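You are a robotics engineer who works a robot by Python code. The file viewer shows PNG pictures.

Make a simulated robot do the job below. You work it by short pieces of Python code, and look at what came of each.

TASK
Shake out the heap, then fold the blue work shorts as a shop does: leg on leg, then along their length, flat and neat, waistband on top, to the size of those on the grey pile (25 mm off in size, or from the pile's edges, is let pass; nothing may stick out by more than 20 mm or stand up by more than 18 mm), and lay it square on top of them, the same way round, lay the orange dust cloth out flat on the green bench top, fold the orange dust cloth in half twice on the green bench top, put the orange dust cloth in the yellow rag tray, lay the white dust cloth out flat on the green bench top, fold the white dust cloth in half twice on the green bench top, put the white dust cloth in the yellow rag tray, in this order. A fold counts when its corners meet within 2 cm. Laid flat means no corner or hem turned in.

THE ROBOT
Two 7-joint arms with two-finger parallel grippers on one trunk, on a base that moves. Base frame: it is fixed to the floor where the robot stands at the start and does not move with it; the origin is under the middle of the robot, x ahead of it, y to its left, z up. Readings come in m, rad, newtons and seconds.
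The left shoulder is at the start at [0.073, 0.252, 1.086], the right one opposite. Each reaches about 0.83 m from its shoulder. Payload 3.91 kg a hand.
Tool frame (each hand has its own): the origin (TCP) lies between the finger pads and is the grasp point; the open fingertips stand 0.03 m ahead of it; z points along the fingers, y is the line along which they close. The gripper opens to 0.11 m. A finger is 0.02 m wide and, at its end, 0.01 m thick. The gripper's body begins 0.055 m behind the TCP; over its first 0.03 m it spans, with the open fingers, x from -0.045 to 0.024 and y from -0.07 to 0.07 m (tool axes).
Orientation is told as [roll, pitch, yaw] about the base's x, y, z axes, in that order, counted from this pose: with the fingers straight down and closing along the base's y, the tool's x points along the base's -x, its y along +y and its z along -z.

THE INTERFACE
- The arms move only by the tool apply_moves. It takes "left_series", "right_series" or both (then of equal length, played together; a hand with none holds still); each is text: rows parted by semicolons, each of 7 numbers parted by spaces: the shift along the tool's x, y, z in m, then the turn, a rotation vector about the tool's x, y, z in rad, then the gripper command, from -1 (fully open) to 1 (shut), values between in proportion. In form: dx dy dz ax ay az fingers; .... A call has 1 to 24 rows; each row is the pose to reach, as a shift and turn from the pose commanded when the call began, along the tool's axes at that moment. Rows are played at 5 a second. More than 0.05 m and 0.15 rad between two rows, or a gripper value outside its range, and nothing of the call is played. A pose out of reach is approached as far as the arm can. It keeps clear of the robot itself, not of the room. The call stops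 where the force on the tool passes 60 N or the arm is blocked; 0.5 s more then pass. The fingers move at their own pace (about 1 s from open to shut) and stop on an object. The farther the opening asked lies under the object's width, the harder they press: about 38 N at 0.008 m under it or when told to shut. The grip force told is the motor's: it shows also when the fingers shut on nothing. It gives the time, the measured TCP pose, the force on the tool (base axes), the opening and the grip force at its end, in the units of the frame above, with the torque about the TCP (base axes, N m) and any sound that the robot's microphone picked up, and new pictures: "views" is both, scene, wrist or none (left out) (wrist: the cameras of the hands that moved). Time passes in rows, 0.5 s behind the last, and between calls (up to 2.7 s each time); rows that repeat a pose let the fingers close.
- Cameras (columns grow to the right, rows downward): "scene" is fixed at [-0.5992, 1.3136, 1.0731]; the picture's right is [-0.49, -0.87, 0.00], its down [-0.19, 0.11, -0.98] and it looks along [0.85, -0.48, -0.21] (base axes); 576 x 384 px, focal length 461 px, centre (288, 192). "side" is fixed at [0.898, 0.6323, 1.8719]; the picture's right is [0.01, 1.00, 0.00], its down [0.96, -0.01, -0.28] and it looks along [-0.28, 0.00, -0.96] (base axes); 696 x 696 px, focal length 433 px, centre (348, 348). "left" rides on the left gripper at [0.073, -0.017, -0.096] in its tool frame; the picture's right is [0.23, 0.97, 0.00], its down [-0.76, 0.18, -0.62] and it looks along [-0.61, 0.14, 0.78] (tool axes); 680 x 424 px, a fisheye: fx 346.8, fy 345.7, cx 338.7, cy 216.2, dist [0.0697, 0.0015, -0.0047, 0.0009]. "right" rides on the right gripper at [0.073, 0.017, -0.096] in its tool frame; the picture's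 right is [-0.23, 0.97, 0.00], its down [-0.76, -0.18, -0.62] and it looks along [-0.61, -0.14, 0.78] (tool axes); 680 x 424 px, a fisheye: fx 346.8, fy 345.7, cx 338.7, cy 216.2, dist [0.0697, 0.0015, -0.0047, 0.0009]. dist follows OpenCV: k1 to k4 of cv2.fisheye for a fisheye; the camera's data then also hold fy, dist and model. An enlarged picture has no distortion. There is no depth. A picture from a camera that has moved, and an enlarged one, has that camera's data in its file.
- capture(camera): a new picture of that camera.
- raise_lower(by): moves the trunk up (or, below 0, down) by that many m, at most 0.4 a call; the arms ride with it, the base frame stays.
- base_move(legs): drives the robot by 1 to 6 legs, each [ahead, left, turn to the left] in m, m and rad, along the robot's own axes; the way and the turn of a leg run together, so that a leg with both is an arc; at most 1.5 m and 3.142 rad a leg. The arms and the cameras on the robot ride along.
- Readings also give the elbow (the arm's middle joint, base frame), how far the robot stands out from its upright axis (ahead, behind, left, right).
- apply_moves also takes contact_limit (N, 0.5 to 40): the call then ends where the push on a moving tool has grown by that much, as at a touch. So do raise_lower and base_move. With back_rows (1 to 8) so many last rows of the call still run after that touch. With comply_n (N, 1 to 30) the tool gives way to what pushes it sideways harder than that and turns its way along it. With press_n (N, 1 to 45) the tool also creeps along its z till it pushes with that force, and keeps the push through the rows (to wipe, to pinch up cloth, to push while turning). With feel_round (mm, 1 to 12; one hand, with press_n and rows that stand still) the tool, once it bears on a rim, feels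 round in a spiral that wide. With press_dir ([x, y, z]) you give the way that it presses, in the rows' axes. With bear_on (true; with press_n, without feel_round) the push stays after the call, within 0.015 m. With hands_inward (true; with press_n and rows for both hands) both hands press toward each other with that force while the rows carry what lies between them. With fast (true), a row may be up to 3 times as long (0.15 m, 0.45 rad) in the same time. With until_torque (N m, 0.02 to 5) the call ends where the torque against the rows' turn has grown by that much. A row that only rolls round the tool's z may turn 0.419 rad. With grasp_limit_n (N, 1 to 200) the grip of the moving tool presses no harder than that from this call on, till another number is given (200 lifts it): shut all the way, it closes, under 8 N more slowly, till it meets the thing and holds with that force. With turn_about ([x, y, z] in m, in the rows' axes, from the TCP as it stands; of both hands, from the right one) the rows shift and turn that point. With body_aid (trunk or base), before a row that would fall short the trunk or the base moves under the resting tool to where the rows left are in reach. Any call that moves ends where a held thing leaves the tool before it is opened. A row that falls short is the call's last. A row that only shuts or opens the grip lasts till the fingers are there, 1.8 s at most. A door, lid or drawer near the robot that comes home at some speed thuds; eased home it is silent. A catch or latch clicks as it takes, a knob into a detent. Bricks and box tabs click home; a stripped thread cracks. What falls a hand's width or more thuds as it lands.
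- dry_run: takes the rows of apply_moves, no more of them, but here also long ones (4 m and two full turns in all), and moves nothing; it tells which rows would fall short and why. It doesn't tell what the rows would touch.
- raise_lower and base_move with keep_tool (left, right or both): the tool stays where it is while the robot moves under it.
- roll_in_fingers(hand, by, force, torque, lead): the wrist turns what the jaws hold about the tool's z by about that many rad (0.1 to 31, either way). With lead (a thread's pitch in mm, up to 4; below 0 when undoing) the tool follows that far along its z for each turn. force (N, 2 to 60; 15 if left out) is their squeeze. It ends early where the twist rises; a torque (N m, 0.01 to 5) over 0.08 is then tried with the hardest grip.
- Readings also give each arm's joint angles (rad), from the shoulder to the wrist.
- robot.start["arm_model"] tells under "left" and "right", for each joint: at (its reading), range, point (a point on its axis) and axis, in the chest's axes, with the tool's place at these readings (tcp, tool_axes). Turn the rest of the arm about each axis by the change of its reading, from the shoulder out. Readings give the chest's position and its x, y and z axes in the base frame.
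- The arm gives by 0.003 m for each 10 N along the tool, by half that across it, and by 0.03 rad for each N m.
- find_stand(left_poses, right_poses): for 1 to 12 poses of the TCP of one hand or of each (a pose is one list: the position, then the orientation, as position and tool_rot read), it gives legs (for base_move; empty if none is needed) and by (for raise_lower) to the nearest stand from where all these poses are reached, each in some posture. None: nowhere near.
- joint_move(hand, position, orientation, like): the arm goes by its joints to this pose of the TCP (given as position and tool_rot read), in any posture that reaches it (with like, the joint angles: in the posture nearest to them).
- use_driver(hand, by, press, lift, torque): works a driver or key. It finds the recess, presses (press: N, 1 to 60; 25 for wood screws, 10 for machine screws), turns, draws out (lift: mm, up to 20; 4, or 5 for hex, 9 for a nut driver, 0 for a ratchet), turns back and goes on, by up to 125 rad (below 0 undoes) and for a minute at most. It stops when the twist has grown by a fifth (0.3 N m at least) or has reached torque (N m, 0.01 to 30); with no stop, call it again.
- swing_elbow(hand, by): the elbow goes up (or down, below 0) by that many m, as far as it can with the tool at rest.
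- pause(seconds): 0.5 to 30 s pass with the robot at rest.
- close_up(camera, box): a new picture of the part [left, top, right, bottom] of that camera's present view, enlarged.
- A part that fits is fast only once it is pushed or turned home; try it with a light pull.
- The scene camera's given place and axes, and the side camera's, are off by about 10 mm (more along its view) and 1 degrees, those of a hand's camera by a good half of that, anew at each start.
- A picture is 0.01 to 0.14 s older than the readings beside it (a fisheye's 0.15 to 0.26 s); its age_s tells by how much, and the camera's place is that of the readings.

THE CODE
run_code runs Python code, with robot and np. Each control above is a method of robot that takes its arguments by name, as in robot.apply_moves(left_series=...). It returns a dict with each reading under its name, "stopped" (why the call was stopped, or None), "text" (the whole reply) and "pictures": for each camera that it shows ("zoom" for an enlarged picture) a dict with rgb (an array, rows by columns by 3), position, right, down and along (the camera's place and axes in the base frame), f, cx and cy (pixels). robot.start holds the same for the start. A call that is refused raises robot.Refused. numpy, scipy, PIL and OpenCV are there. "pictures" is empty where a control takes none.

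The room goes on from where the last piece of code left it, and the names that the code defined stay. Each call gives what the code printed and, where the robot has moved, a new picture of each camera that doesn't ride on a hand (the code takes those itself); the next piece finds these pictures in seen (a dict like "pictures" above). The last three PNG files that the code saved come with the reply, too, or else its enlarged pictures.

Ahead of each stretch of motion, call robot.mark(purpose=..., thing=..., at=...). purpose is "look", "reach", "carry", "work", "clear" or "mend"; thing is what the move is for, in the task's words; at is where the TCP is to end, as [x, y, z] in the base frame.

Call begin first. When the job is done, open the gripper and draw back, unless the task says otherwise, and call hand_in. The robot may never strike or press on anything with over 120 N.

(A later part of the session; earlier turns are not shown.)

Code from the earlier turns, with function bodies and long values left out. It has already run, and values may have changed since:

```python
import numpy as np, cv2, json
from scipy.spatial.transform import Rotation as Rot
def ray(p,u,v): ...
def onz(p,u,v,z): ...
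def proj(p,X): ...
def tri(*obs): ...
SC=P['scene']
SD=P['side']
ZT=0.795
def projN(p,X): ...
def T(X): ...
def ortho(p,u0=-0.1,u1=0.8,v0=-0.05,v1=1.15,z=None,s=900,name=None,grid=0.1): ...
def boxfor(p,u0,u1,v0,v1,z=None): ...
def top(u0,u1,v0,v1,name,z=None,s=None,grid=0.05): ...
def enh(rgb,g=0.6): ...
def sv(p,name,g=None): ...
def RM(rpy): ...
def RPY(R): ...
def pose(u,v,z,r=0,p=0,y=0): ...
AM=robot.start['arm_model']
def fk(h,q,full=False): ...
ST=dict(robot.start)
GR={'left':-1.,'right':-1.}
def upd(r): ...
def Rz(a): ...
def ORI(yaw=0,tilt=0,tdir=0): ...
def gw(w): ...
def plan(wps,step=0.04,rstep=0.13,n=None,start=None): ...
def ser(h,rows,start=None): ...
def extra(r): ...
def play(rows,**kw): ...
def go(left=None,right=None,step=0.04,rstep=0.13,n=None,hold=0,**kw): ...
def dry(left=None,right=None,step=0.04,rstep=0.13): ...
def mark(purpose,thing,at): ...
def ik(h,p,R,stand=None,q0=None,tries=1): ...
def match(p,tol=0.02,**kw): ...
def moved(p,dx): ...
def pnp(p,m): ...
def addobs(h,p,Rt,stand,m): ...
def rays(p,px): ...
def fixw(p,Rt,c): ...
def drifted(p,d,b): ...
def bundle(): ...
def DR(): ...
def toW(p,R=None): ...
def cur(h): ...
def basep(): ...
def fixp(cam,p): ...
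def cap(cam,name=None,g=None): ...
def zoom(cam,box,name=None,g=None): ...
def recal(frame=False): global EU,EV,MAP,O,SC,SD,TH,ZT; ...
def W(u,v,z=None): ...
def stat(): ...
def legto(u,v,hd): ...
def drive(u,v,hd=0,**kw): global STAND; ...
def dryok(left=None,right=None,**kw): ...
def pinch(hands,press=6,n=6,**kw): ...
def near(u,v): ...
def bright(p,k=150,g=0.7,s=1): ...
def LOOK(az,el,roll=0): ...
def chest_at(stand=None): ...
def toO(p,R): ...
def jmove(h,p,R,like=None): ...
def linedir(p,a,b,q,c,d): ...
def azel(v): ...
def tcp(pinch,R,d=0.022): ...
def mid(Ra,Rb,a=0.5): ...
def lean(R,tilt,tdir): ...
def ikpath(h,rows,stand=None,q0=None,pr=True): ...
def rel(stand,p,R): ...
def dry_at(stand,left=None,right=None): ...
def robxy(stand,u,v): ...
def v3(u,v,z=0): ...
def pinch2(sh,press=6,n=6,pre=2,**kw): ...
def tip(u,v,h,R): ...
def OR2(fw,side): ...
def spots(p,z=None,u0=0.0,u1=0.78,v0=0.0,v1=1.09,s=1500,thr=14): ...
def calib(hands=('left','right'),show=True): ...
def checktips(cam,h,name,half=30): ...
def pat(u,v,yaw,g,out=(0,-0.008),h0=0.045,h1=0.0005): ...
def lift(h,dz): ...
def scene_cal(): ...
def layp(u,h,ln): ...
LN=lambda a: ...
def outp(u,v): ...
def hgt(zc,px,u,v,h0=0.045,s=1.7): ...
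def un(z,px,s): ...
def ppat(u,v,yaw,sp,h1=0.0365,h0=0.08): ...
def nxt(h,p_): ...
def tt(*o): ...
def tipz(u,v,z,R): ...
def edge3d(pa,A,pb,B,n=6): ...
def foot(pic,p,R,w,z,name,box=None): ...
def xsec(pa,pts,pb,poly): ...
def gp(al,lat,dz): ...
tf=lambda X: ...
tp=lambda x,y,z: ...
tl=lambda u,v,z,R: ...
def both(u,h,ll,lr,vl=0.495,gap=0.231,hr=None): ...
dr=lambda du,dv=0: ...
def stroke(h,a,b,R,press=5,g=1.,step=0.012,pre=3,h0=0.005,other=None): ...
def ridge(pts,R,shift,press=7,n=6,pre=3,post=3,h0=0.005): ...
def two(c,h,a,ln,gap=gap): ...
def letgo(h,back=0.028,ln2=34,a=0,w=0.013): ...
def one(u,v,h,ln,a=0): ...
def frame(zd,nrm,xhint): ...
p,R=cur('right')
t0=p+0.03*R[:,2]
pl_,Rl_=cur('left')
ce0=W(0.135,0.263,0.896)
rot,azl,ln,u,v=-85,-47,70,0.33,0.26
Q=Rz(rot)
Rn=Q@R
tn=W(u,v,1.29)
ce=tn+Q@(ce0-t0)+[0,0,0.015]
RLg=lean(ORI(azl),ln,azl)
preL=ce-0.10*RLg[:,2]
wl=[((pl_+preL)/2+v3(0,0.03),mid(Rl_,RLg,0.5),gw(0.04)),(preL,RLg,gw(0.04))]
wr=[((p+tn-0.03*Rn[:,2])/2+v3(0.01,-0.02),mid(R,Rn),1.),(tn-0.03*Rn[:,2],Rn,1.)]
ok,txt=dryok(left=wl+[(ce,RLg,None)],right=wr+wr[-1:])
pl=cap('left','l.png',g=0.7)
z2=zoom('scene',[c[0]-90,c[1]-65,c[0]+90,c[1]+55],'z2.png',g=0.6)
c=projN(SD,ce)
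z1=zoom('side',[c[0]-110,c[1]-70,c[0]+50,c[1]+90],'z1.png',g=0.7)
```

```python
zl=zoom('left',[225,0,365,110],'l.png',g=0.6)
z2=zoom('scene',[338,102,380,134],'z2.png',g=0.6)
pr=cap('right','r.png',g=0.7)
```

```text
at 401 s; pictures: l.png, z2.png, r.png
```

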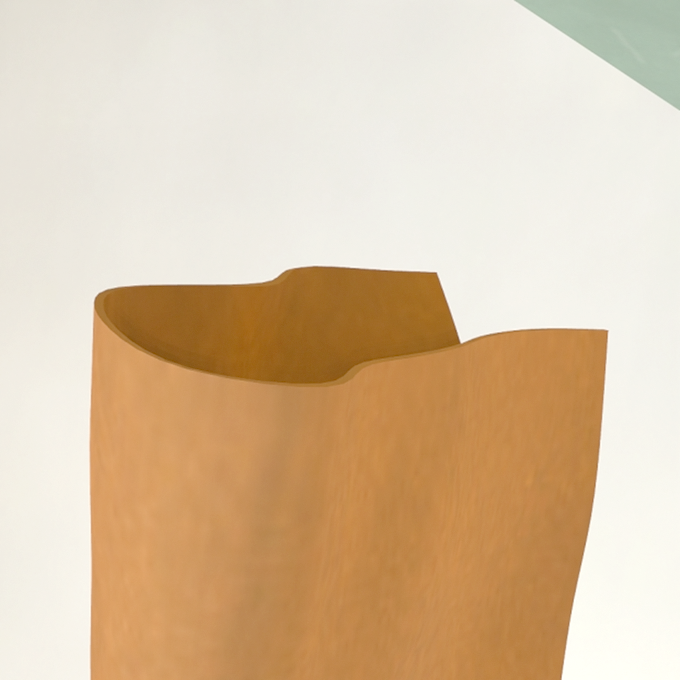

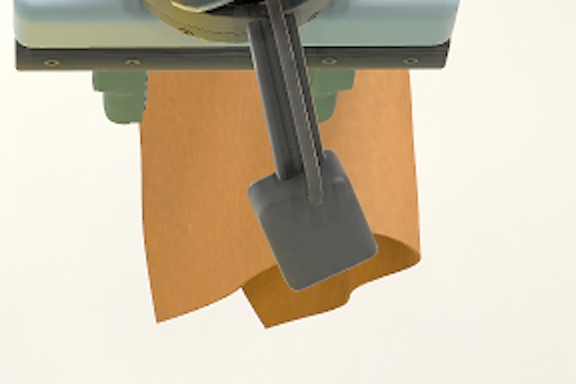

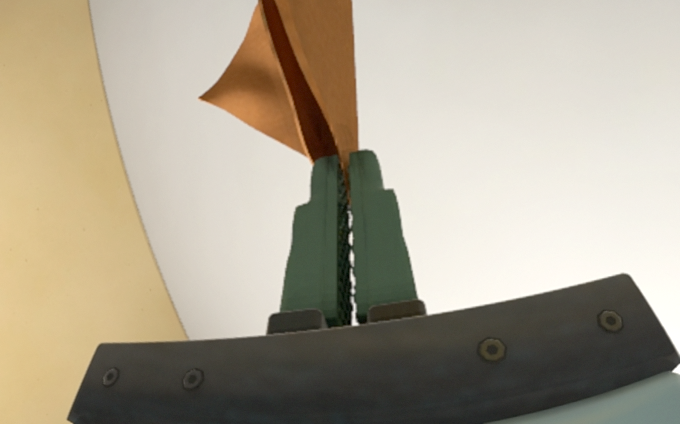

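```python
C2,e=tri((zl,608,330),(z2,157,323),(z1,385,514)); print('c2',T(C2),e)
C1,e=tri((zl,437,273),(z2,265,328)); print('c1',T(C1),e)
front=[(608,330),(540,328),(460,345),(360,365),(335,383),(260,382),(180,367),(120,335),(97,305)]
H=xsec(z1,[(390,470),(400,420),(415,380),(425,340),(440,300),(449,275),(443,255),(432,248)],zl,front)
K,e=tri((zl,285,275),(z2,349,298)); print('kink',T(K),e)
B,e=tri((zl,97,300),(z2,421,257)); print('sil',T(B),e)
p,R=cur('left'); print('tool',[np.round(R.T@(X-p),3) for X in (C2,C1,K,B)]); print(np.round((H-p)@R,3))
```

```text
c2 [0.366  0.262  0.9486] [0.0010860920375309416, 0.002123592478277159, 0.001110669496848102]
c1 [0.3372 0.244  0.9479] [0.001423233885804388, 0.0014232338858042326]
(390, 470) [0.347 0.269 0.953] 1.0
(400, 420) [0.325 0.279 0.961] 1.7
(415, 380) [0.307 0.289 0.966] 1.8
(425, 340) [0.29  0.298 0.971] 0.8
(440, 300) [0.273 0.309 0.977] 1.3
(449, 275) [0.262 0.316 0.98 ] 1.8
(443, 255) [0.252 0.314 0.982] 0.8
(432, 248) [0.247 0.309 0.982] 1.1
kink [0.313  0.233  0.9567] [0.0013427854970286238, 0.001342785497028435]
sil [0.2655 0.2572 0.9727] [0.000317068077258744, 0.00031706807725888385]
tool [array([0.013, 0.012, 0.219]), array([ 0.016, -0.021,  0.213]), array([ 0.01 , -0.047,  0.203]), array([ 0.012, -0.065,  0.15 ])]
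[[ 0.014  0.003  0.2  ]
 [ 0.015 -0.007  0.177]
 [ 0.017 -0.013  0.157]
 [ 0.018 -0.02   0.138]
 [ 0.019 -0.025  0.117]
 [ 0.02  -0.028  0.105]
 [ 0.021 -0.037  0.099]
 [ 0.02  -0.043  0.099]]
at 401 s; pictures: none, as the robot has not moved
```

```python
p,R=cur('left'); ap=p+R@[0.020,-0.040,0.099]
Rg=R@Rot.from_euler('x',np.radians(-9)).as_matrix(); print(np.round(R.T@Rg[:,2],3))
pg=ap-Rg@[0.018,0,0.006]
wl=[(pg-0.045*Rg[:,2],Rg,gw(0.05)),(pg,Rg,gw(0.05))]
ok,txt=dryok(left=wl); print(ok,txt[:200])
if ok:
    go(left=wl,step=0.018,hold=1); stat()
    zl=zoom('left',[200,20,460,260],'l.png',g=0.6)
    c=projN(SD,ap); z1=zoom('side',[c[0]-50,c[1]-40,c[0]+40,c[1]+50],'z1.png',g=0.7)
```

```text
[0.    0.156 0.988]
False left hand would fall short: row 1, 2, 3 (row 1: joint 1, 3, 5 at its end (1 is at the shoulder); short by 0.011 m and 0.035 rad; another posture of the arm reaches the last pose; with body_aid the rob
at 401 s; pictures: scene, side
```

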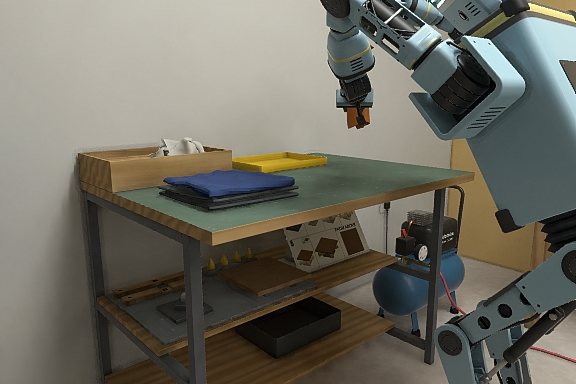

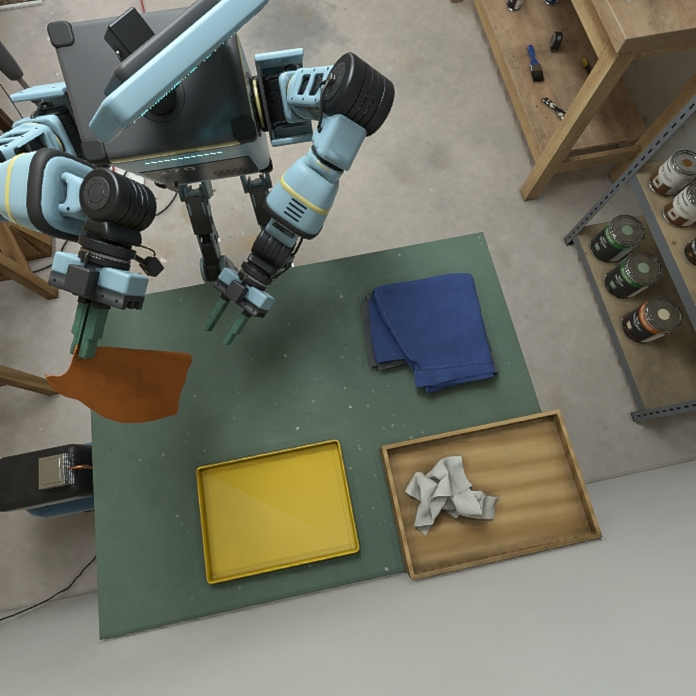

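```python
print(np.round(AM['left']['range'],2))
pf,Rf,_=two((0.345,0.41),0.145,0,30)[0]
q=np.array([2.31,0.58,-1.78,1.52,1.31,-1.2,-0.55])
pre=pg-0.05*Rg[:,2]
for a in np.linspace(0,1,9):
    e,q,el=ik('left',pf+(pre-pf)*a,mid(Rf,Rg,a),q0=q); print(round(a,2),e,q,np.round(el,2))
qgood=q
```

```text
[[-1.15  2.97]
 [-0.4   2.57]
 [-2.57  2.57]
 [ 0.03  2.51]
 [-2.86  2.86]
 [-2.01  2.01]
 [-3.    3.  ]]
0.0 0.0 [ 2.32  0.59 -1.77  1.53  1.32 -1.21 -0.54] [0.03 0.78 1.15]
0.12 0.0 [ 2.3   0.61 -1.72  1.61  1.31 -1.15 -0.38] [0.02 0.79 1.15]
0.25 0.0 [ 2.28  0.63 -1.68  1.69  1.28 -1.09 -0.2 ] [0.02 0.79 1.14]
0.38 0.0 [ 2.25  0.65 -1.64  1.77  1.22 -1.03 -0.01] [0.02 0.8  1.13]
0.5 0.0 [ 2.2   0.65 -1.59  1.85  1.12 -0.97  0.21] [0.02 0.8  1.12]
0.62 0.0 [ 2.14  0.64 -1.54  1.93  0.97 -0.94  0.43] [0.03 0.8  1.1 ]
0.75 0.0 [ 2.06  0.61 -1.47  1.99  0.8  -0.95  0.66] [0.03 0.79 1.08]
0.88 0.0 [ 1.96  0.56 -1.41  2.04  0.6  -0.98  0.87] [0.04 0.77 1.06]
1.0 0.0 [ 1.86  0.49 -1.35  2.08  0.4  -1.04  1.06] [0.04 0.75 1.03]
at 401 s; pictures: none, as the robot has not moved
```

```python
pre=pg-0.075*Rg[:,2]
e,q1,el=ik('left',pre,Rg,q0=qgood); q0=np.array(ST['left_joint angles']); print(e,q1)
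Cp,CR=chest_at(None)
for a in np.linspace(0,1,9):
    pc,Rc=fk('left',q0+(q1-q0)*a); X=Cp+CR@pc; Rw=CR@Rc; tp_=X+0.03*Rw[:,2]
    print(round(a,2),np.round(T(tp_),3),'to apex',np.round(Rg.T@(tp_-ap),3))
```

```text
0.0 [ 1.87  0.54 -1.34  2.17  0.42 -1.08  1.07]
0.0 [0.241 0.383 1.025] to apex [-0.02   0.052 -0.062]
0.12 [0.169 0.323 0.991] to apex [ 0.014 -0.041 -0.069]
0.25 [0.107 0.292 0.967] to apex [ 0.043 -0.105 -0.089]
0.38 [0.067 0.279 0.95 ] to apex [ 0.065 -0.141 -0.106]
0.5 [0.055 0.274 0.94 ] to apex [ 0.076 -0.153 -0.109]
0.62 [0.07  0.273 0.939] to apex [ 0.073 -0.145 -0.096]
0.75 [0.108 0.277 0.951] to apex [ 0.053 -0.117 -0.075]
0.88 [0.16  0.295 0.978] to apex [ 0.021 -0.069 -0.055]
1.0 [0.216 0.337 1.014] to apex [-0.016  0.    -0.05 ]
at 401 s; pictures: none, as the robot has not moved
```

```python
r=jmove('left',pre,Rg,like=q1); print(r['stopped']); stat()
zl=zoom('left',[200,0,460,200],'l.png',g=0.6)
c=projN(SD,ap); z1=zoom('side',[c[0]-50,c[1]-40,c[0]+40,c[1]+50],'z1.png',g=0.7)
print(projN(zl,ap),projN(z1,ap))
```

```text
None
left T [0.1953 0.3531 1.0254] rpy [  8. -71. -33.] F [0.3, -0.9, -0.1] w 0.0399 gf 0.2 q [ 2.    0.56 -1.49  2.17  0.4  -1.02  1.22]
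right T [0.3065 0.2757 1.3011] rpy [ -1. -68. -15.] F [-0.1, 0.5, -0.3] w 0.0027 gf 12.7 q [ 2.7   0.12 -1.61  1.22 -2.23  1.74 -1.77]
base [-0.3337  0.3751] -0.6 chest [-0.2826  0.3728  1.1044] t 404.8
[349.2006 346.2875] [389.6817 308.2023]
at 405 s; pictures: scene, side, l.png, z1.png
```

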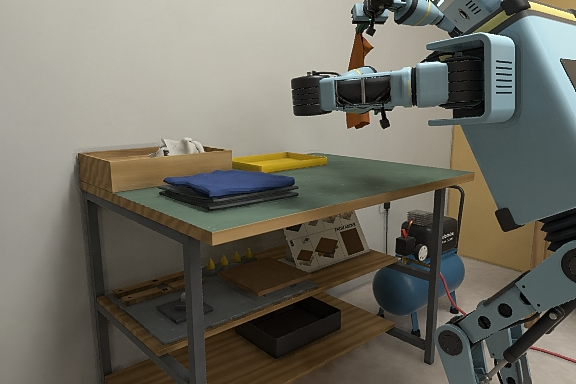

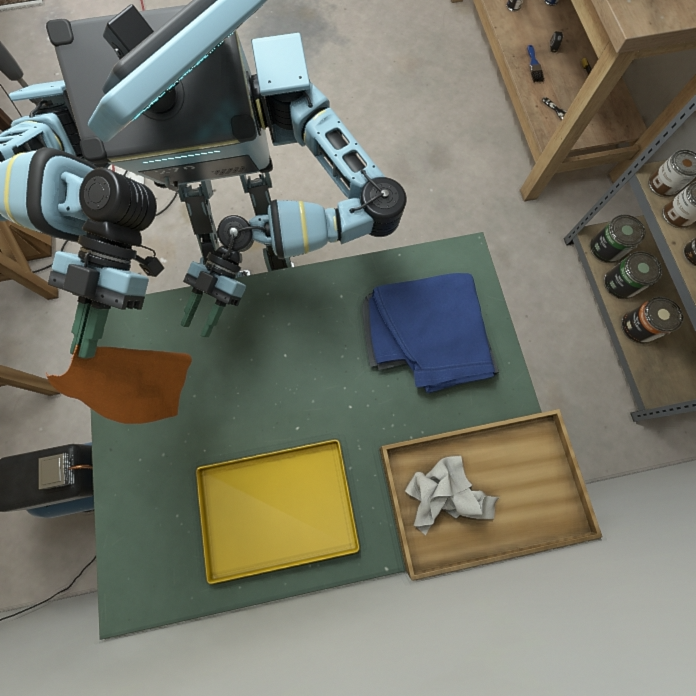

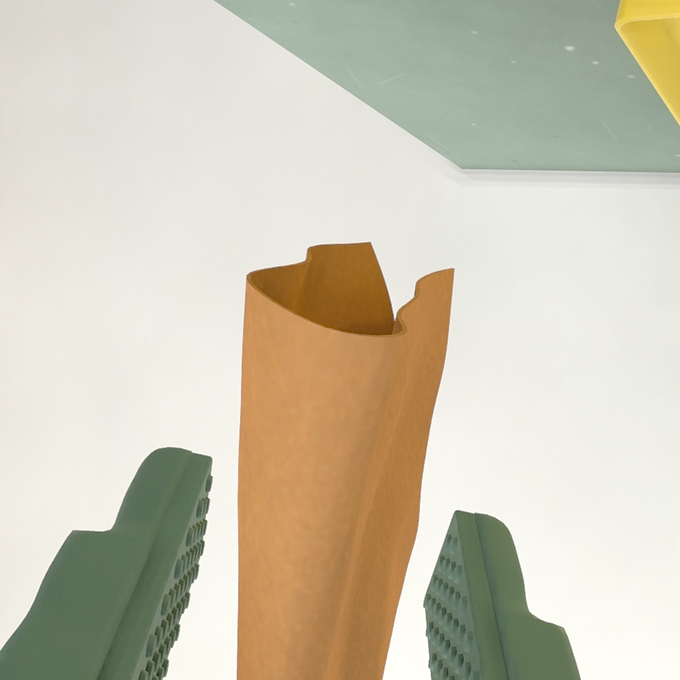

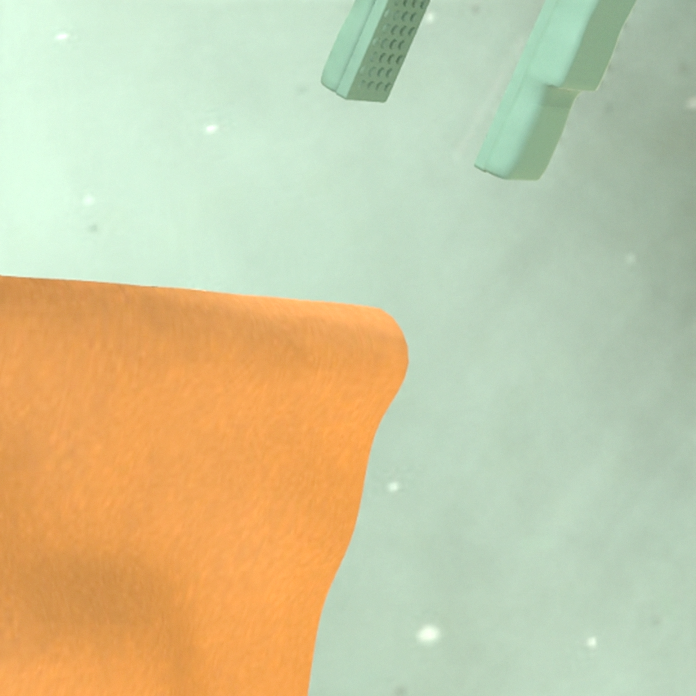

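```python
p,R=cur('left')
C1b,e=tri((zl,371,242),(z2,265,328)); print('c1',T(C1b),T(C1),e, projN(zl,C1),projN(zl,C2),projN(zl,K))
nrm=np.cross(C2-ap,C1-ap); nrm/=np.linalg.norm(nrm)
pts=[(454,268),(417,282),(413,298),(398,314),(404,328),(390,335),(360,334),(330,327),(300,315),(270,297),(247,277),(270,268),(305,261),(310,247),(340,243),(371,242)]
P=[]
for u,v in pts:
    o,d=ray(zl,u,v); P.append(o+d*((ap-o)@nrm)/(d@nrm))
P=np.array(P); Pt=(P-p)@R; s=np.r_[0,np.cumsum(np.linalg.norm(np.diff(P,axis=0),axis=1))]
for a,b,c in zip(pts,np.round(Pt,3),np.round(s,3)): print(a,b,c)
print(np.round((H-p)@R,3))
```

```text
c1 [0.3205 0.2616 0.9496] [0.3372 0.244  0.9479] [1.2917755169939673e-05, 1.2917755169834399e-05] [357.1986 244.6806] [444.7957 269.4344] [281.8379 254.9758]
(454, 268) [0.011 0.037 0.214] 0.0
(417, 282) [0.013 0.02  0.168] 0.049
(413, 298) [0.014 0.017 0.145] 0.073
(398, 314) [0.016 0.012 0.121] 0.098
(404, 328) [0.016 0.013 0.109] 0.11
(390, 335) [0.017 0.009 0.098] 0.121
(360, 334) [0.017 0.002 0.091] 0.131
(330, 327) [ 0.018 -0.005  0.089] 0.139
(300, 315) [ 0.019 -0.012  0.09 ] 0.146
(270, 297) [ 0.019 -0.02   0.097] 0.156
(247, 277) [ 0.019 -0.026  0.107] 0.169
(270, 268) [ 0.018 -0.022  0.124] 0.185
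(305, 261) [ 0.017 -0.015  0.145] 0.208
(310, 247) [ 0.016 -0.014  0.165] 0.228
(340, 243) [ 0.015 -0.006  0.187] 0.252
(371, 242) [0.013 0.005 0.208] 0.276
[[ 0.013  0.026  0.185]
 [ 0.013  0.02   0.161]
 [ 0.015  0.018  0.14 ]
 [ 0.016  0.014  0.12 ]
 [ 0.017  0.012  0.099]
 [ 0.019  0.01   0.086]
 [ 0.019  0.003  0.079]
 [ 0.018 -0.004  0.078]]
at 405 s; pictures: none, as the robot has not moved
```

```python
p,R=cur('left'); tp=lambda x,y,z: p+R@np.array([x,y,z])
go(left=[(tp(0.001,-0.005,0.04),R,gw(0.054)),(tp(0.002,-0.0055,0.077),R,gw(0.054))],step=0.018)
zl=zoom('left',[200,20,460,260],'l0.png',g=0.6)
play({'left':[(tp(0.002,-0.0055,0.077+0.0007*i),R,g) for i,g in enumerate([gw(0.04),gw(0.026),gw(0.012),1,1,1])]}); stat()
zl=zoom('left',[200,20,460,260],'l.png',g=0.6)
z2=zoom('scene',[330,95,390,140],'z2.png',g=0.6)
```

```text
>> left joints allow a turn about the tool's z of: [5.76, -3.142]
>> left joints allow a turn about the tool's z of: [5.76, -3.142]
left T [0.2529 0.3022 0.9982] rpy [  9. -71. -33.] F [-0.1, -0.4, -0.2] w 0.003 gf 11.5 q [ 1.95  0.38 -1.5   1.86  0.35 -0.9   1.16]
right T [0.3065 0.2758 1.301 ] rpy [ -1. -68. -15.] F [-1.5, -0.7, -0.7] w 0.0027 gf 12.2 q [ 2.7   0.12 -1.61  1.22 -2.23  1.74 -1.77]
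base [-0.3337  0.3751] -0.6 chest [-0.2826  0.3728  1.1044] t 413.0
at 413 s; pictures: scene, side, l0.png, l.png, z2.png
```

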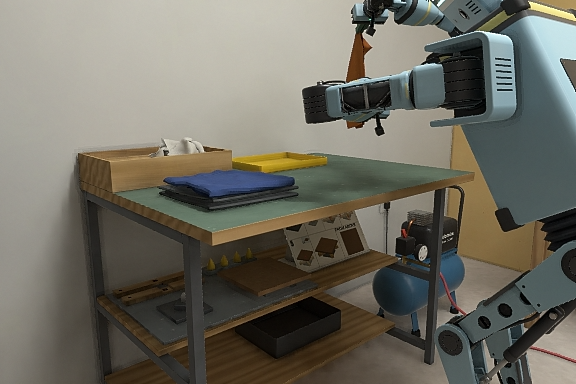

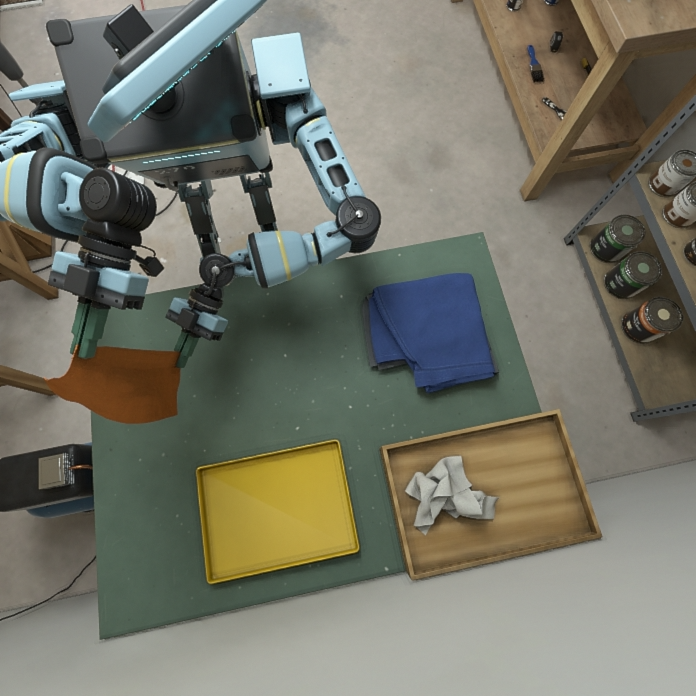

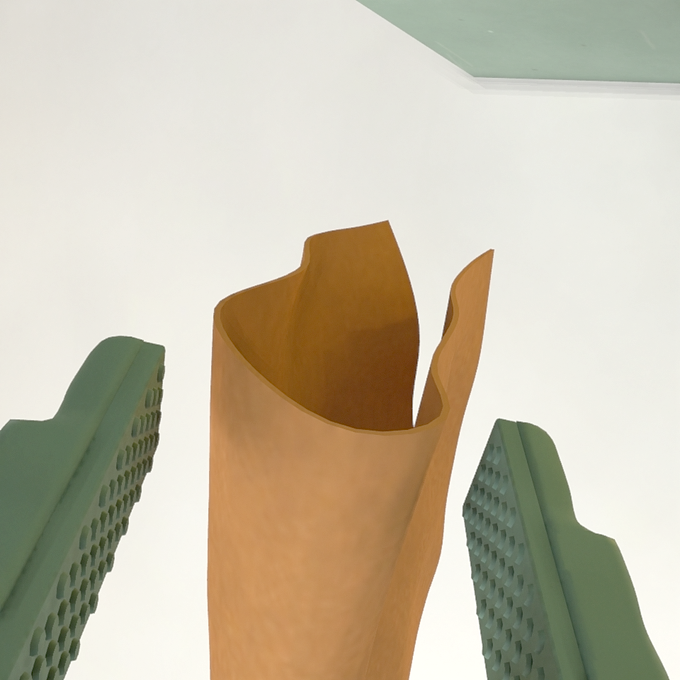

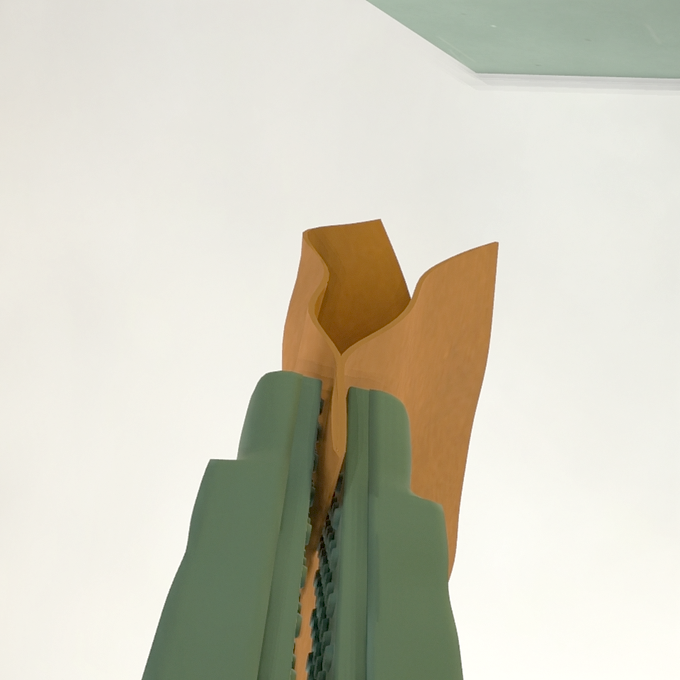

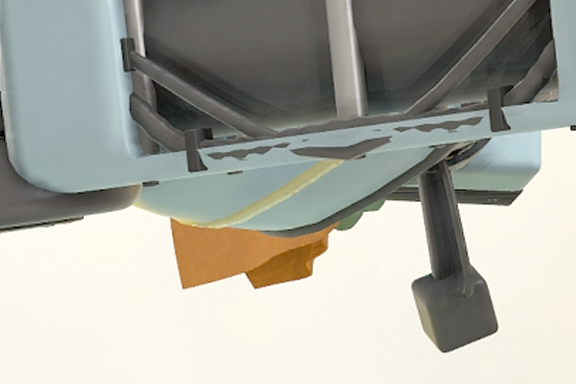

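```python
pl_,Rl_=cur('left'); pr_,Rr_=cur('right'); tl0=pl_+0.03*Rl_[:,2]; tr0=pr_+0.03*Rr_[:,2]
d0=tl0-tr0; L0=np.linalg.norm(d0); d0/=L0; m0=(tl0+tr0)/2; print(L0,T(m0))
roll=Rot.from_euler('y',np.radians(8)).as_matrix()
def two2(c,h,ln,gap):
    R=lean(ORI(-90),ln,0)@roll
    return (tip(c[0],c[1]+gap/2,h,R),R,1.),(tip(c[0],c[1]-gap/2,h,R),R,1.)
Rf=lean(ORI(-90),30,0)@roll; print(Rf[:,2]@v3(0,1))
m1=W(0.345,0.41,ZT+0.155); d1=v3(0,1); G=0.302
wl=[];wr=[]
for a in (0.25,0.5,0.75,1):
    d=d0*np.sin((1-a)*1.5)+d1*np.sin(a*1.5); d/=np.linalg.norm(d); m=m0+(m1-m0)*a+[0,0,0.035*np.sin(np.pi*a)]
    g_=G-0.006*np.sin(np.pi*a)
    Ra=mid(Rl_,Rf,a); Rb=mid(Rr_,Rf,a)
    wl.append((m+d*g_/2-0.03*Ra[:,2],Ra,1.)); wr.append((m-d*g_/2-0.03*Rb[:,2],Rb,1.))
ok,txt=dryok(left=wl,right=wr); print(ok,txt[:300])
if ok:
    mark('mend','orange dust cloth',wl[-1][0])
    go(left=wl,right=wr,step=0.028,rstep=0.11); stat()
    z2=zoom('scene',[240,110,400,210],'z2.png',g=0.6)
    pl=cap('left','l.png',g=0.7); pr=cap('right','r.png',g=0.7)
```

```text
0.3073945092484537 [0.3029 0.2733 1.1391]
0.1391731009600654
True every row is in reach
>> left joints allow a turn about the tool's z of: [2.443, -3.491] | right joints allow a turn about the tool's z of: [4.189, -2.443]
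left T [0.3304 0.5565 0.9801] rpy [ 30.   7. -73.] F [0.3, -0.4, -0.2] w 0.0029 gf 10.7 q [ 2.48  0.49 -1.98  1.5   1.39 -1.22 -0.48]
right T [0.3301 0.2541 0.9799] rpy [ 31.   7. -72.] F [0.7, -1.3, -0.1] w 0.0027 gf 12.2 q [ 2.01  0.45 -1.28  1.46 -2.03  1.4  -0.65]
base [-0.3337  0.375 ] -0.6 chest [-0.2819  0.3726  1.101 ] t 416.8
at 418 s; pictures: scene, side, z2.png, l.png, r.png
```

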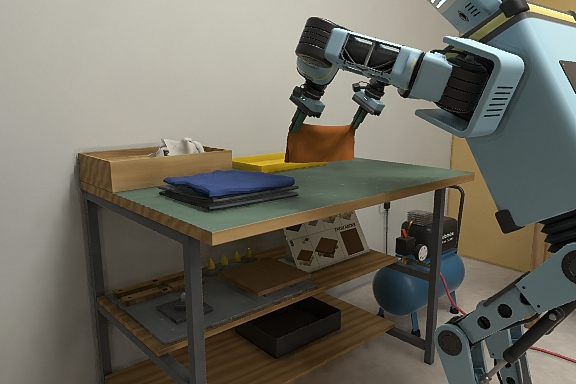

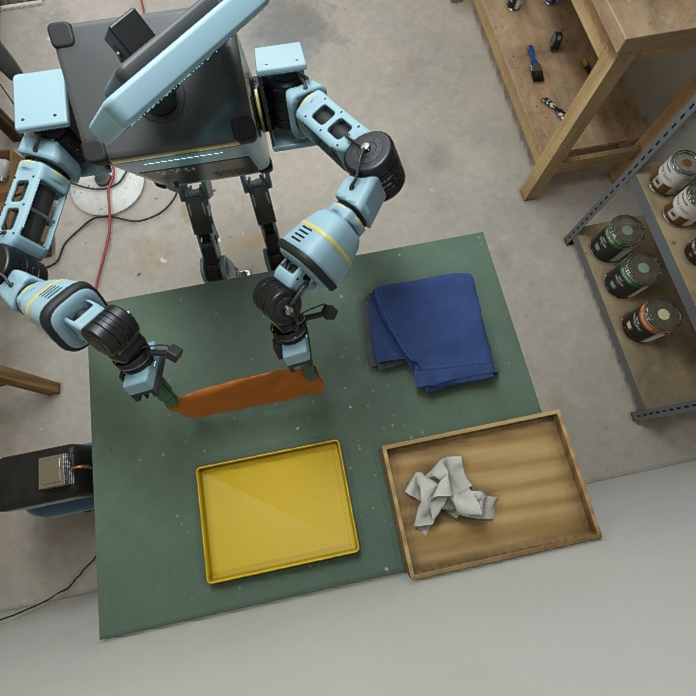

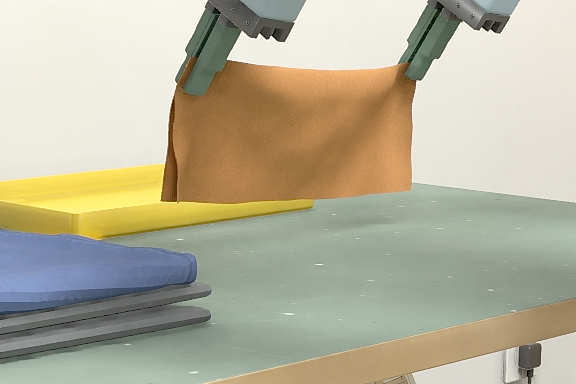

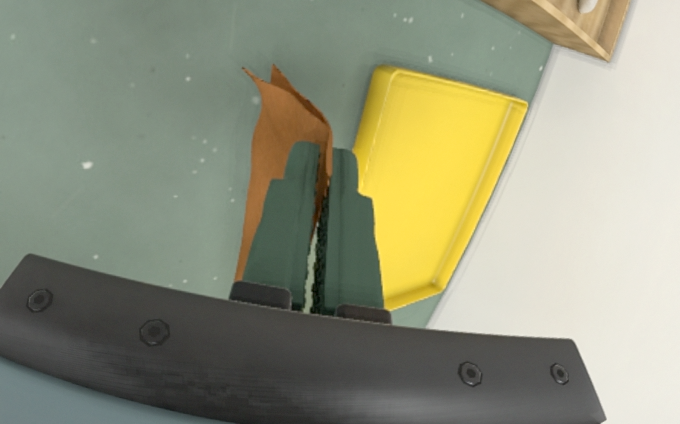

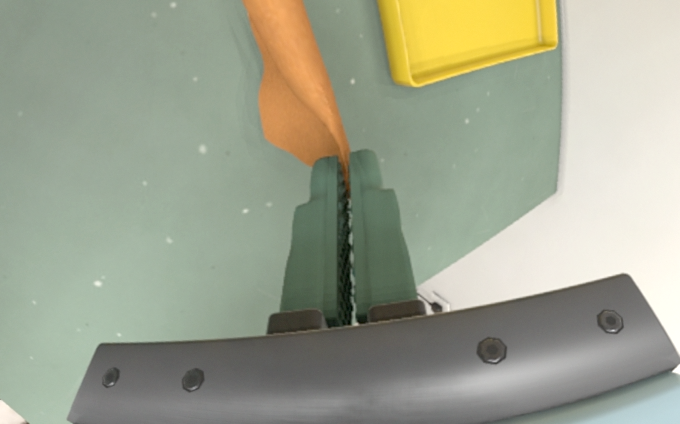

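```python
def two3(u,h,ln,rl,gap=0.303,v=0.41):
    R=lean(ORI(-90),ln,0)@Rot.from_euler('y',np.radians(rl)).as_matrix()
    return (tip(u+0.004,v+gap/2,h,R),R,1.),(tip(u,v-gap/2,h,R),R,1.)
path=[two3(0.335,0.122,32,7),two3(0.308,0.10,36,6),two3(0.25,0.058,42,4),two3(0.195,0.026,45,2),two3(0.165,0.014,45,0)]
wl=[a for a,b in path]; wr=[b for a,b in path]
ok,txt=dryok(left=wl,right=wr); print(ok,txt[:300])
if ok:
    mark('work','orange dust cloth',wl[-1][0])
    go(left=wl,right=wr,step=0.022,hold=1); stat()
    z2=zoom('scene',[270,140,410,210],'z2.png',g=0.6)
    zt=top(0.06,0.40,0.2,0.62,'t.png',grid=0.02)
```

```text
True every row is in reach
>> left joints allow a turn about the tool's z of: [3.665, -4.538] | right joints allow a turn about the tool's z of: [3.142, -3.84]
left T [0.1471 0.5599 0.8348] rpy [ 45.   0. -76.] F [1.4, -0.5, -0.3] w 0.003 gf 10.6 q [ 2.22  0.77 -2.18  2.33  0.43 -1.3   0.35]
right T [0.1434 0.257  0.8364] rpy [ 45.   0. -76.] F [0.7, 0.3, -0.5] w 0.0027 gf 12.1 q [ 1.66  0.62 -1.54  2.24 -2.78  1.62 -0.  ]
base [-0.3337  0.3751] -0.6 chest [-0.2826  0.3724  1.1037] t 420.6
at 421 s; pictures: scene, side, z2.png, t.png
```

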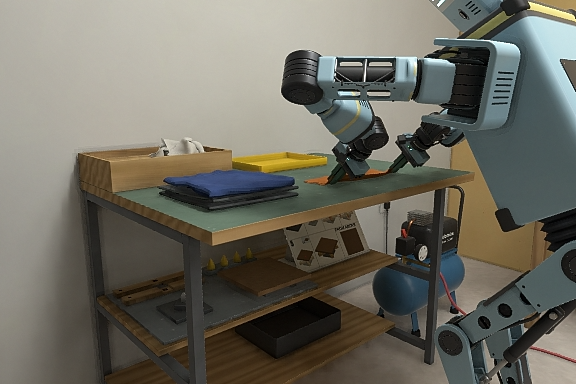

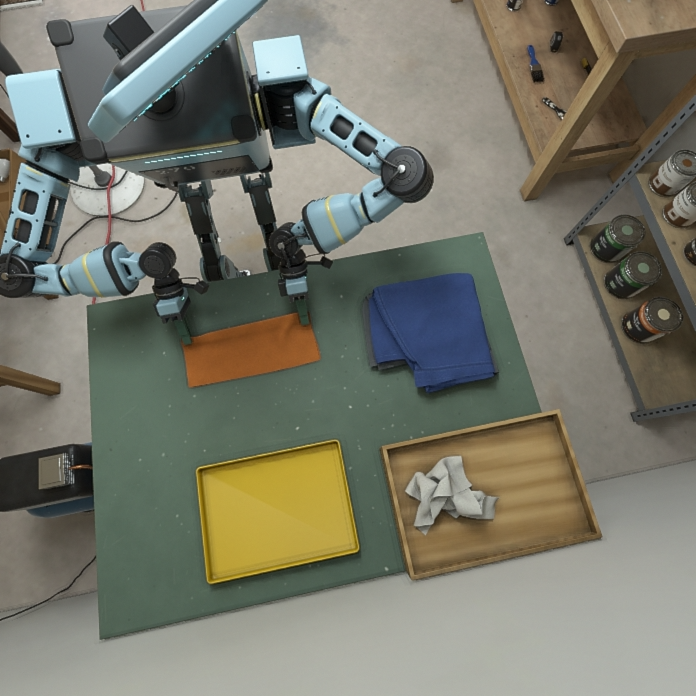

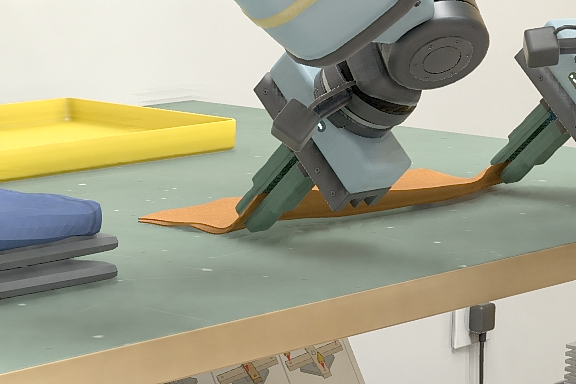

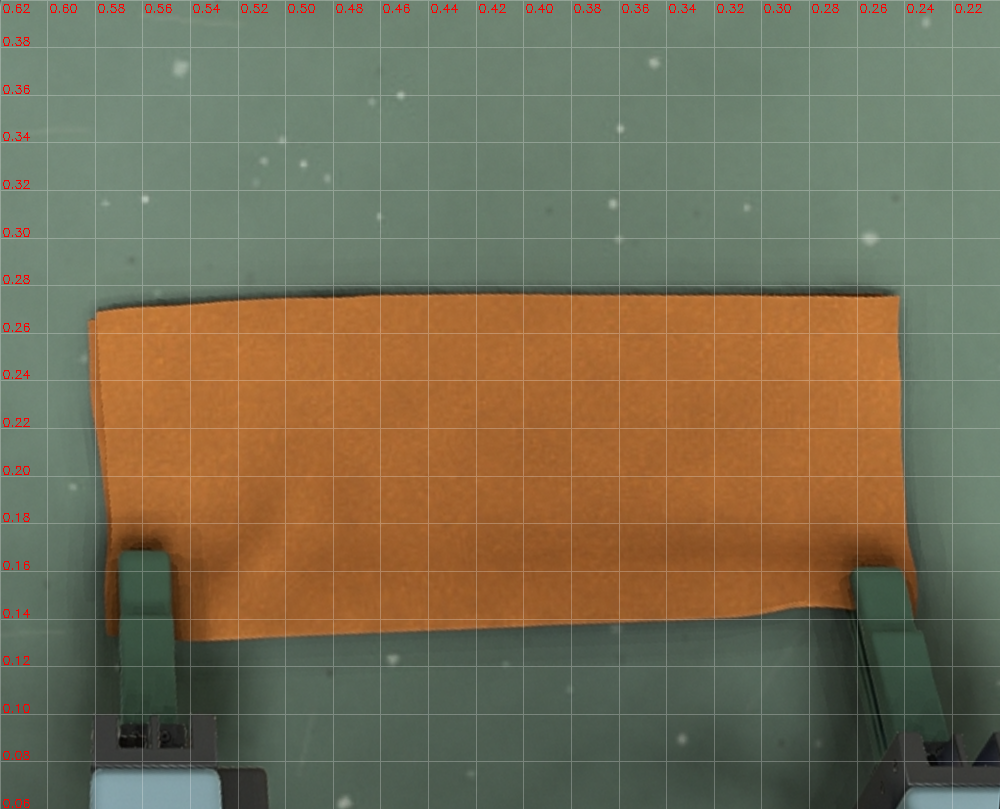

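```python
R2=ORI(1.0); m2=np.array([0.232,0.411])
wl=letgo('left',back=0.036)+[(tip(0.125,0.58,0.08,lean(ORI(-80),20,0)),lean(ORI(-80),20,0),gw(0.03)),(tip(0.13,0.66,0.20,lean(ORI(-60),12,0)),lean(ORI(-60),12,0),gw(0.03))]
wr=letgo('right',back=0.03)+[(tip(0.15,0.30,0.07,lean(ORI(-60),18,0)),lean(ORI(-60),18,0),gw(0.04)),(tip(*m2,0.055,R2),R2,gw(0.07))]
ok,txt=dryok(left=wl,right=wr); print(ok,txt[:300])
if ok:
    mark('clear','orange dust cloth',wr[2][0])
    go(left=wl[:3],right=wr[:3],step=0.014)
    zt=top(0.06,0.40,0.2,0.62,'t.png',grid=0.02)
    mark('reach','orange dust cloth',tip(*m2,0.004,R2))
    go(left=wl[3:],right=wr[3:],hold=1); stat()
    z2=zoom('scene',[270,140,410,210],'z2.png',g=0.6)
    pr=cap('right','r.png',g=0.7)
```

```text
True every row is in reach
>> left joints allow a turn about the tool's z of: [3.491, -4.538] | right joints allow a turn about the tool's z of: [3.491, -3.84]
>> left joints allow a turn about the tool's z of: [2.967, -2.967] | right joints allow a turn about the tool's z of: [5.236, -0.873]
left T [0.1242 0.6599 1.0279] rpy [ 11.  -6. -47.] F [-0.4, -0.2, -0.8] w 0.0298 gf 0.1 q [ 2.66  1.09 -1.83  2.11  1.73 -1.54 -0.04]
right T [0.2338 0.4101 0.8857] rpy [ 0. -0. 15.] F [0.0, 0.1, 0.2] w 0.0698 gf 0.0 q [ 2.   -0.01 -1.45  1.1  -1.72  1.63 -2.07]
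base [-0.3337  0.375 ] -0.6 chest [-0.2822  0.3716  1.1009] t 425.7
at 426 s; pictures: scene, side, t.png, z2.png, r.png
```

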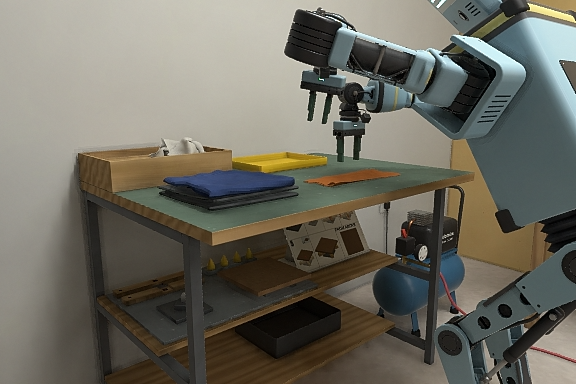

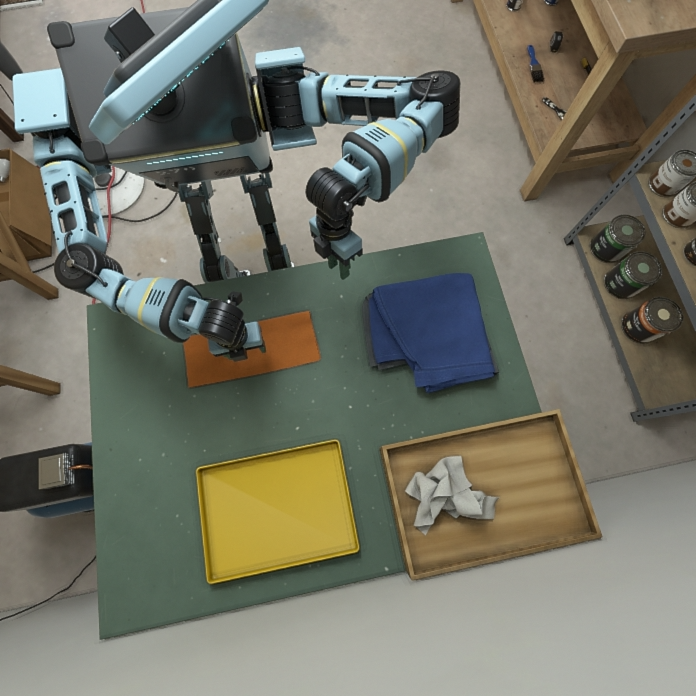

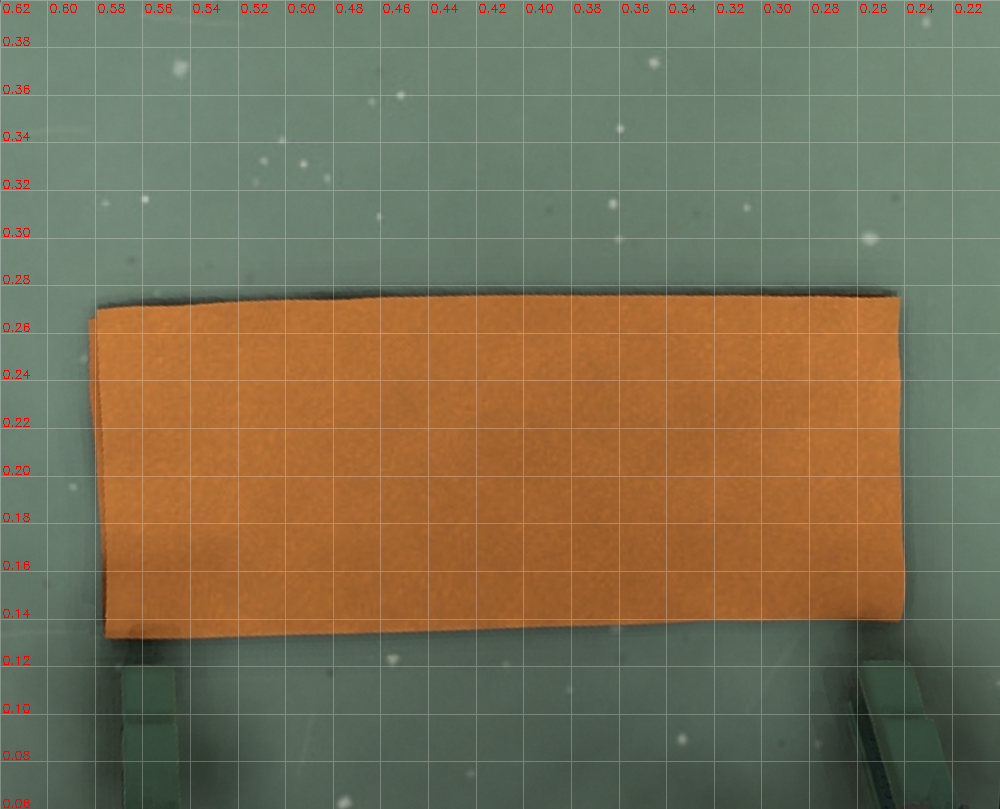

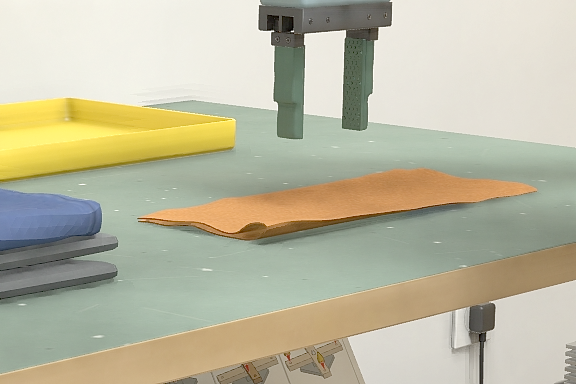

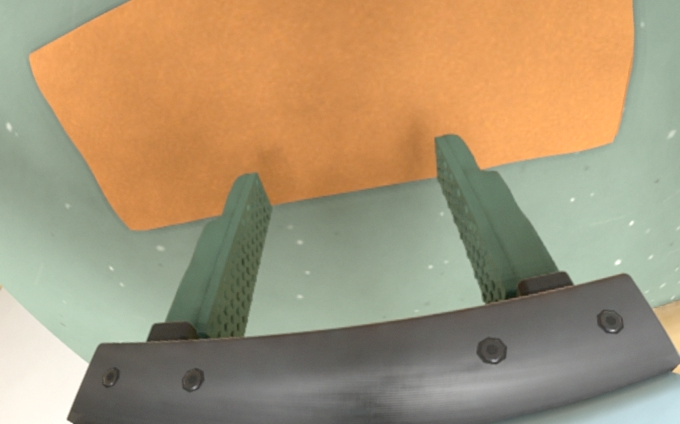

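```python
zc=ZT+0.005
a_=T(onz(pr,133,230,zc))[:2]; b_=T(onz(pr,614,142,zc))[:2]; print(a_,b_,(a_+b_)/2)
m2=np.array([0.240,0.7*(a_[1]+b_[1])/2+0.3*0.4125-0.0003]); print(m2)
if abs(m2[1]-0.413)<0.005:
    go(right=[(tip(*m2,0.008,R2),R2,None)],step=0.02)
    g0=GR['right']; n=9
    rows=[(tip(*m2,0.005,R2),R2,g0)]*4+[(tip(*(m2+[0.0002*i,0]),0.005,R2),R2,g0+(1-g0)*(i+1)/n) for i in range(n)]+[(tip(*(m2+[0.0002*n,0]),0.005,R2),R2,1.)]*3
    r=play({'right':rows},press_n=9); stat()
    z2=zoom('scene',[295,158,395,195],'z2.png',g=0.6)
    zt=top(0.06,0.40,0.2,0.62,'t.png',grid=0.02)
```

```text
[0.277  0.2478] [0.2723 0.5779] [0.2746 0.4129]
[0.24   0.4125]
>> right joints allow a turn about the tool's z of: [5.236, -0.873]
>> right joints allow a turn about the tool's z of: [5.236, -0.873]
left T [0.1223 0.6608 1.0268] rpy [ 11.  -6. -47.] F [0.0, 0.5, 0.1] w 0.0298 gf 0.1 q [ 2.66  1.09 -1.83  2.11  1.73 -1.54 -0.04]
right T [0.2421 0.4105 0.8322] rpy [ 0. -0. 15.] F [-1.1, -2.3, 10.1] w 0.0075 gf 5.9 q [ 1.92 -0.04 -1.49  1.   -1.76  1.54 -2.13]
base [-0.3337  0.375 ] -0.6 chest [-0.2826  0.3706  1.1019] t 436.0
at 436 s; pictures: scene, side, z2.png, t.png
```

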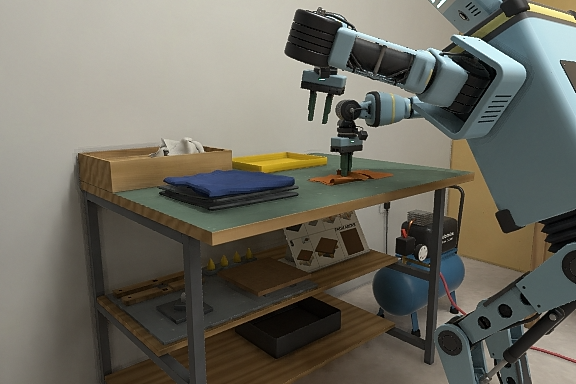

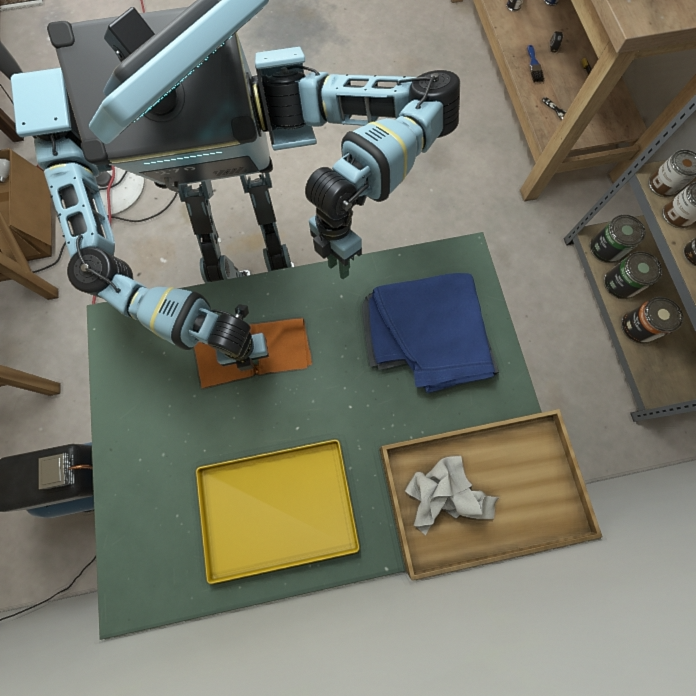

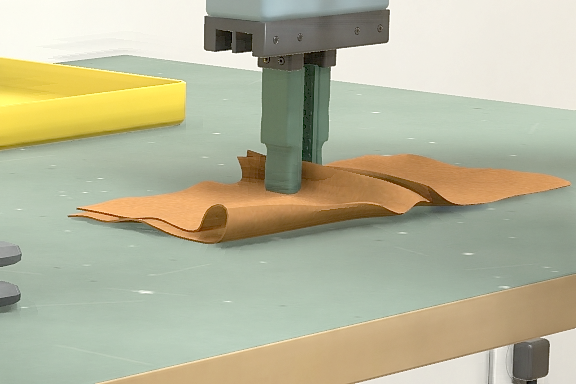

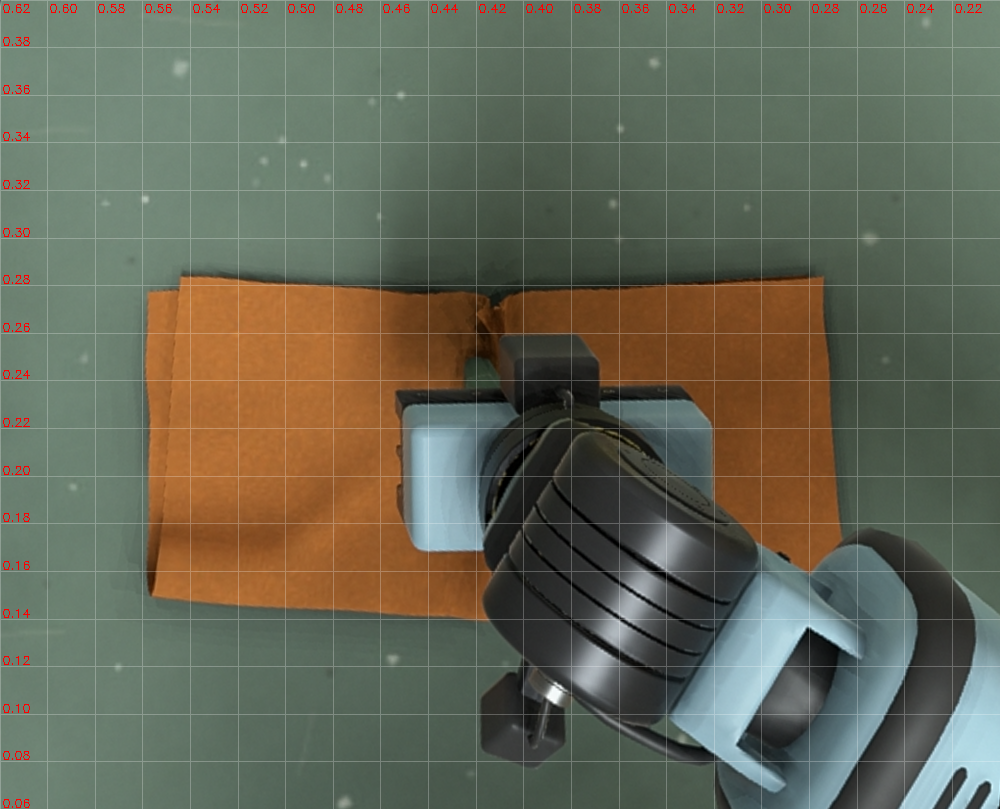

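```python
m2=T(cur('right')[0])[:2]
zr0=zoom('right',[240,60,460,280],'r0.png',g=0.7)
mark('work','orange dust cloth',tip(*m2,0.17,R2))
go(right=[(tip(*m2,0.04,R2),R2,1.)],step=0.013); stat()
z2=zoom('scene',[295,150,395,195],'z2.png',g=0.6)
zt=top(0.10,0.34,0.24,0.60,'t.png',grid=0.02)
```

```text
>> right joints allow a turn about the tool's z of: [5.236, -0.873]
left T [0.1238 0.6607 1.0274] rpy [ 11.  -6. -47.] F [0.1, -0.2, 0.4] w 0.0298 gf 0.1 q [ 2.66  1.09 -1.83  2.11  1.73 -1.54 -0.04]
right T [0.2429 0.4096 0.8676] rpy [ 0.  0. 15.] F [0.5, 0.1, 0.5] w 0.0074 gf 4.9 q [ 1.98 -0.04 -1.47  1.02 -1.73  1.6  -2.12]
base [-0.3337  0.3751] -0.6 chest [-0.2815  0.3729  1.1018] t 437.1
at 437 s; pictures: scene, side, r0.png, z2.png, t.png
```

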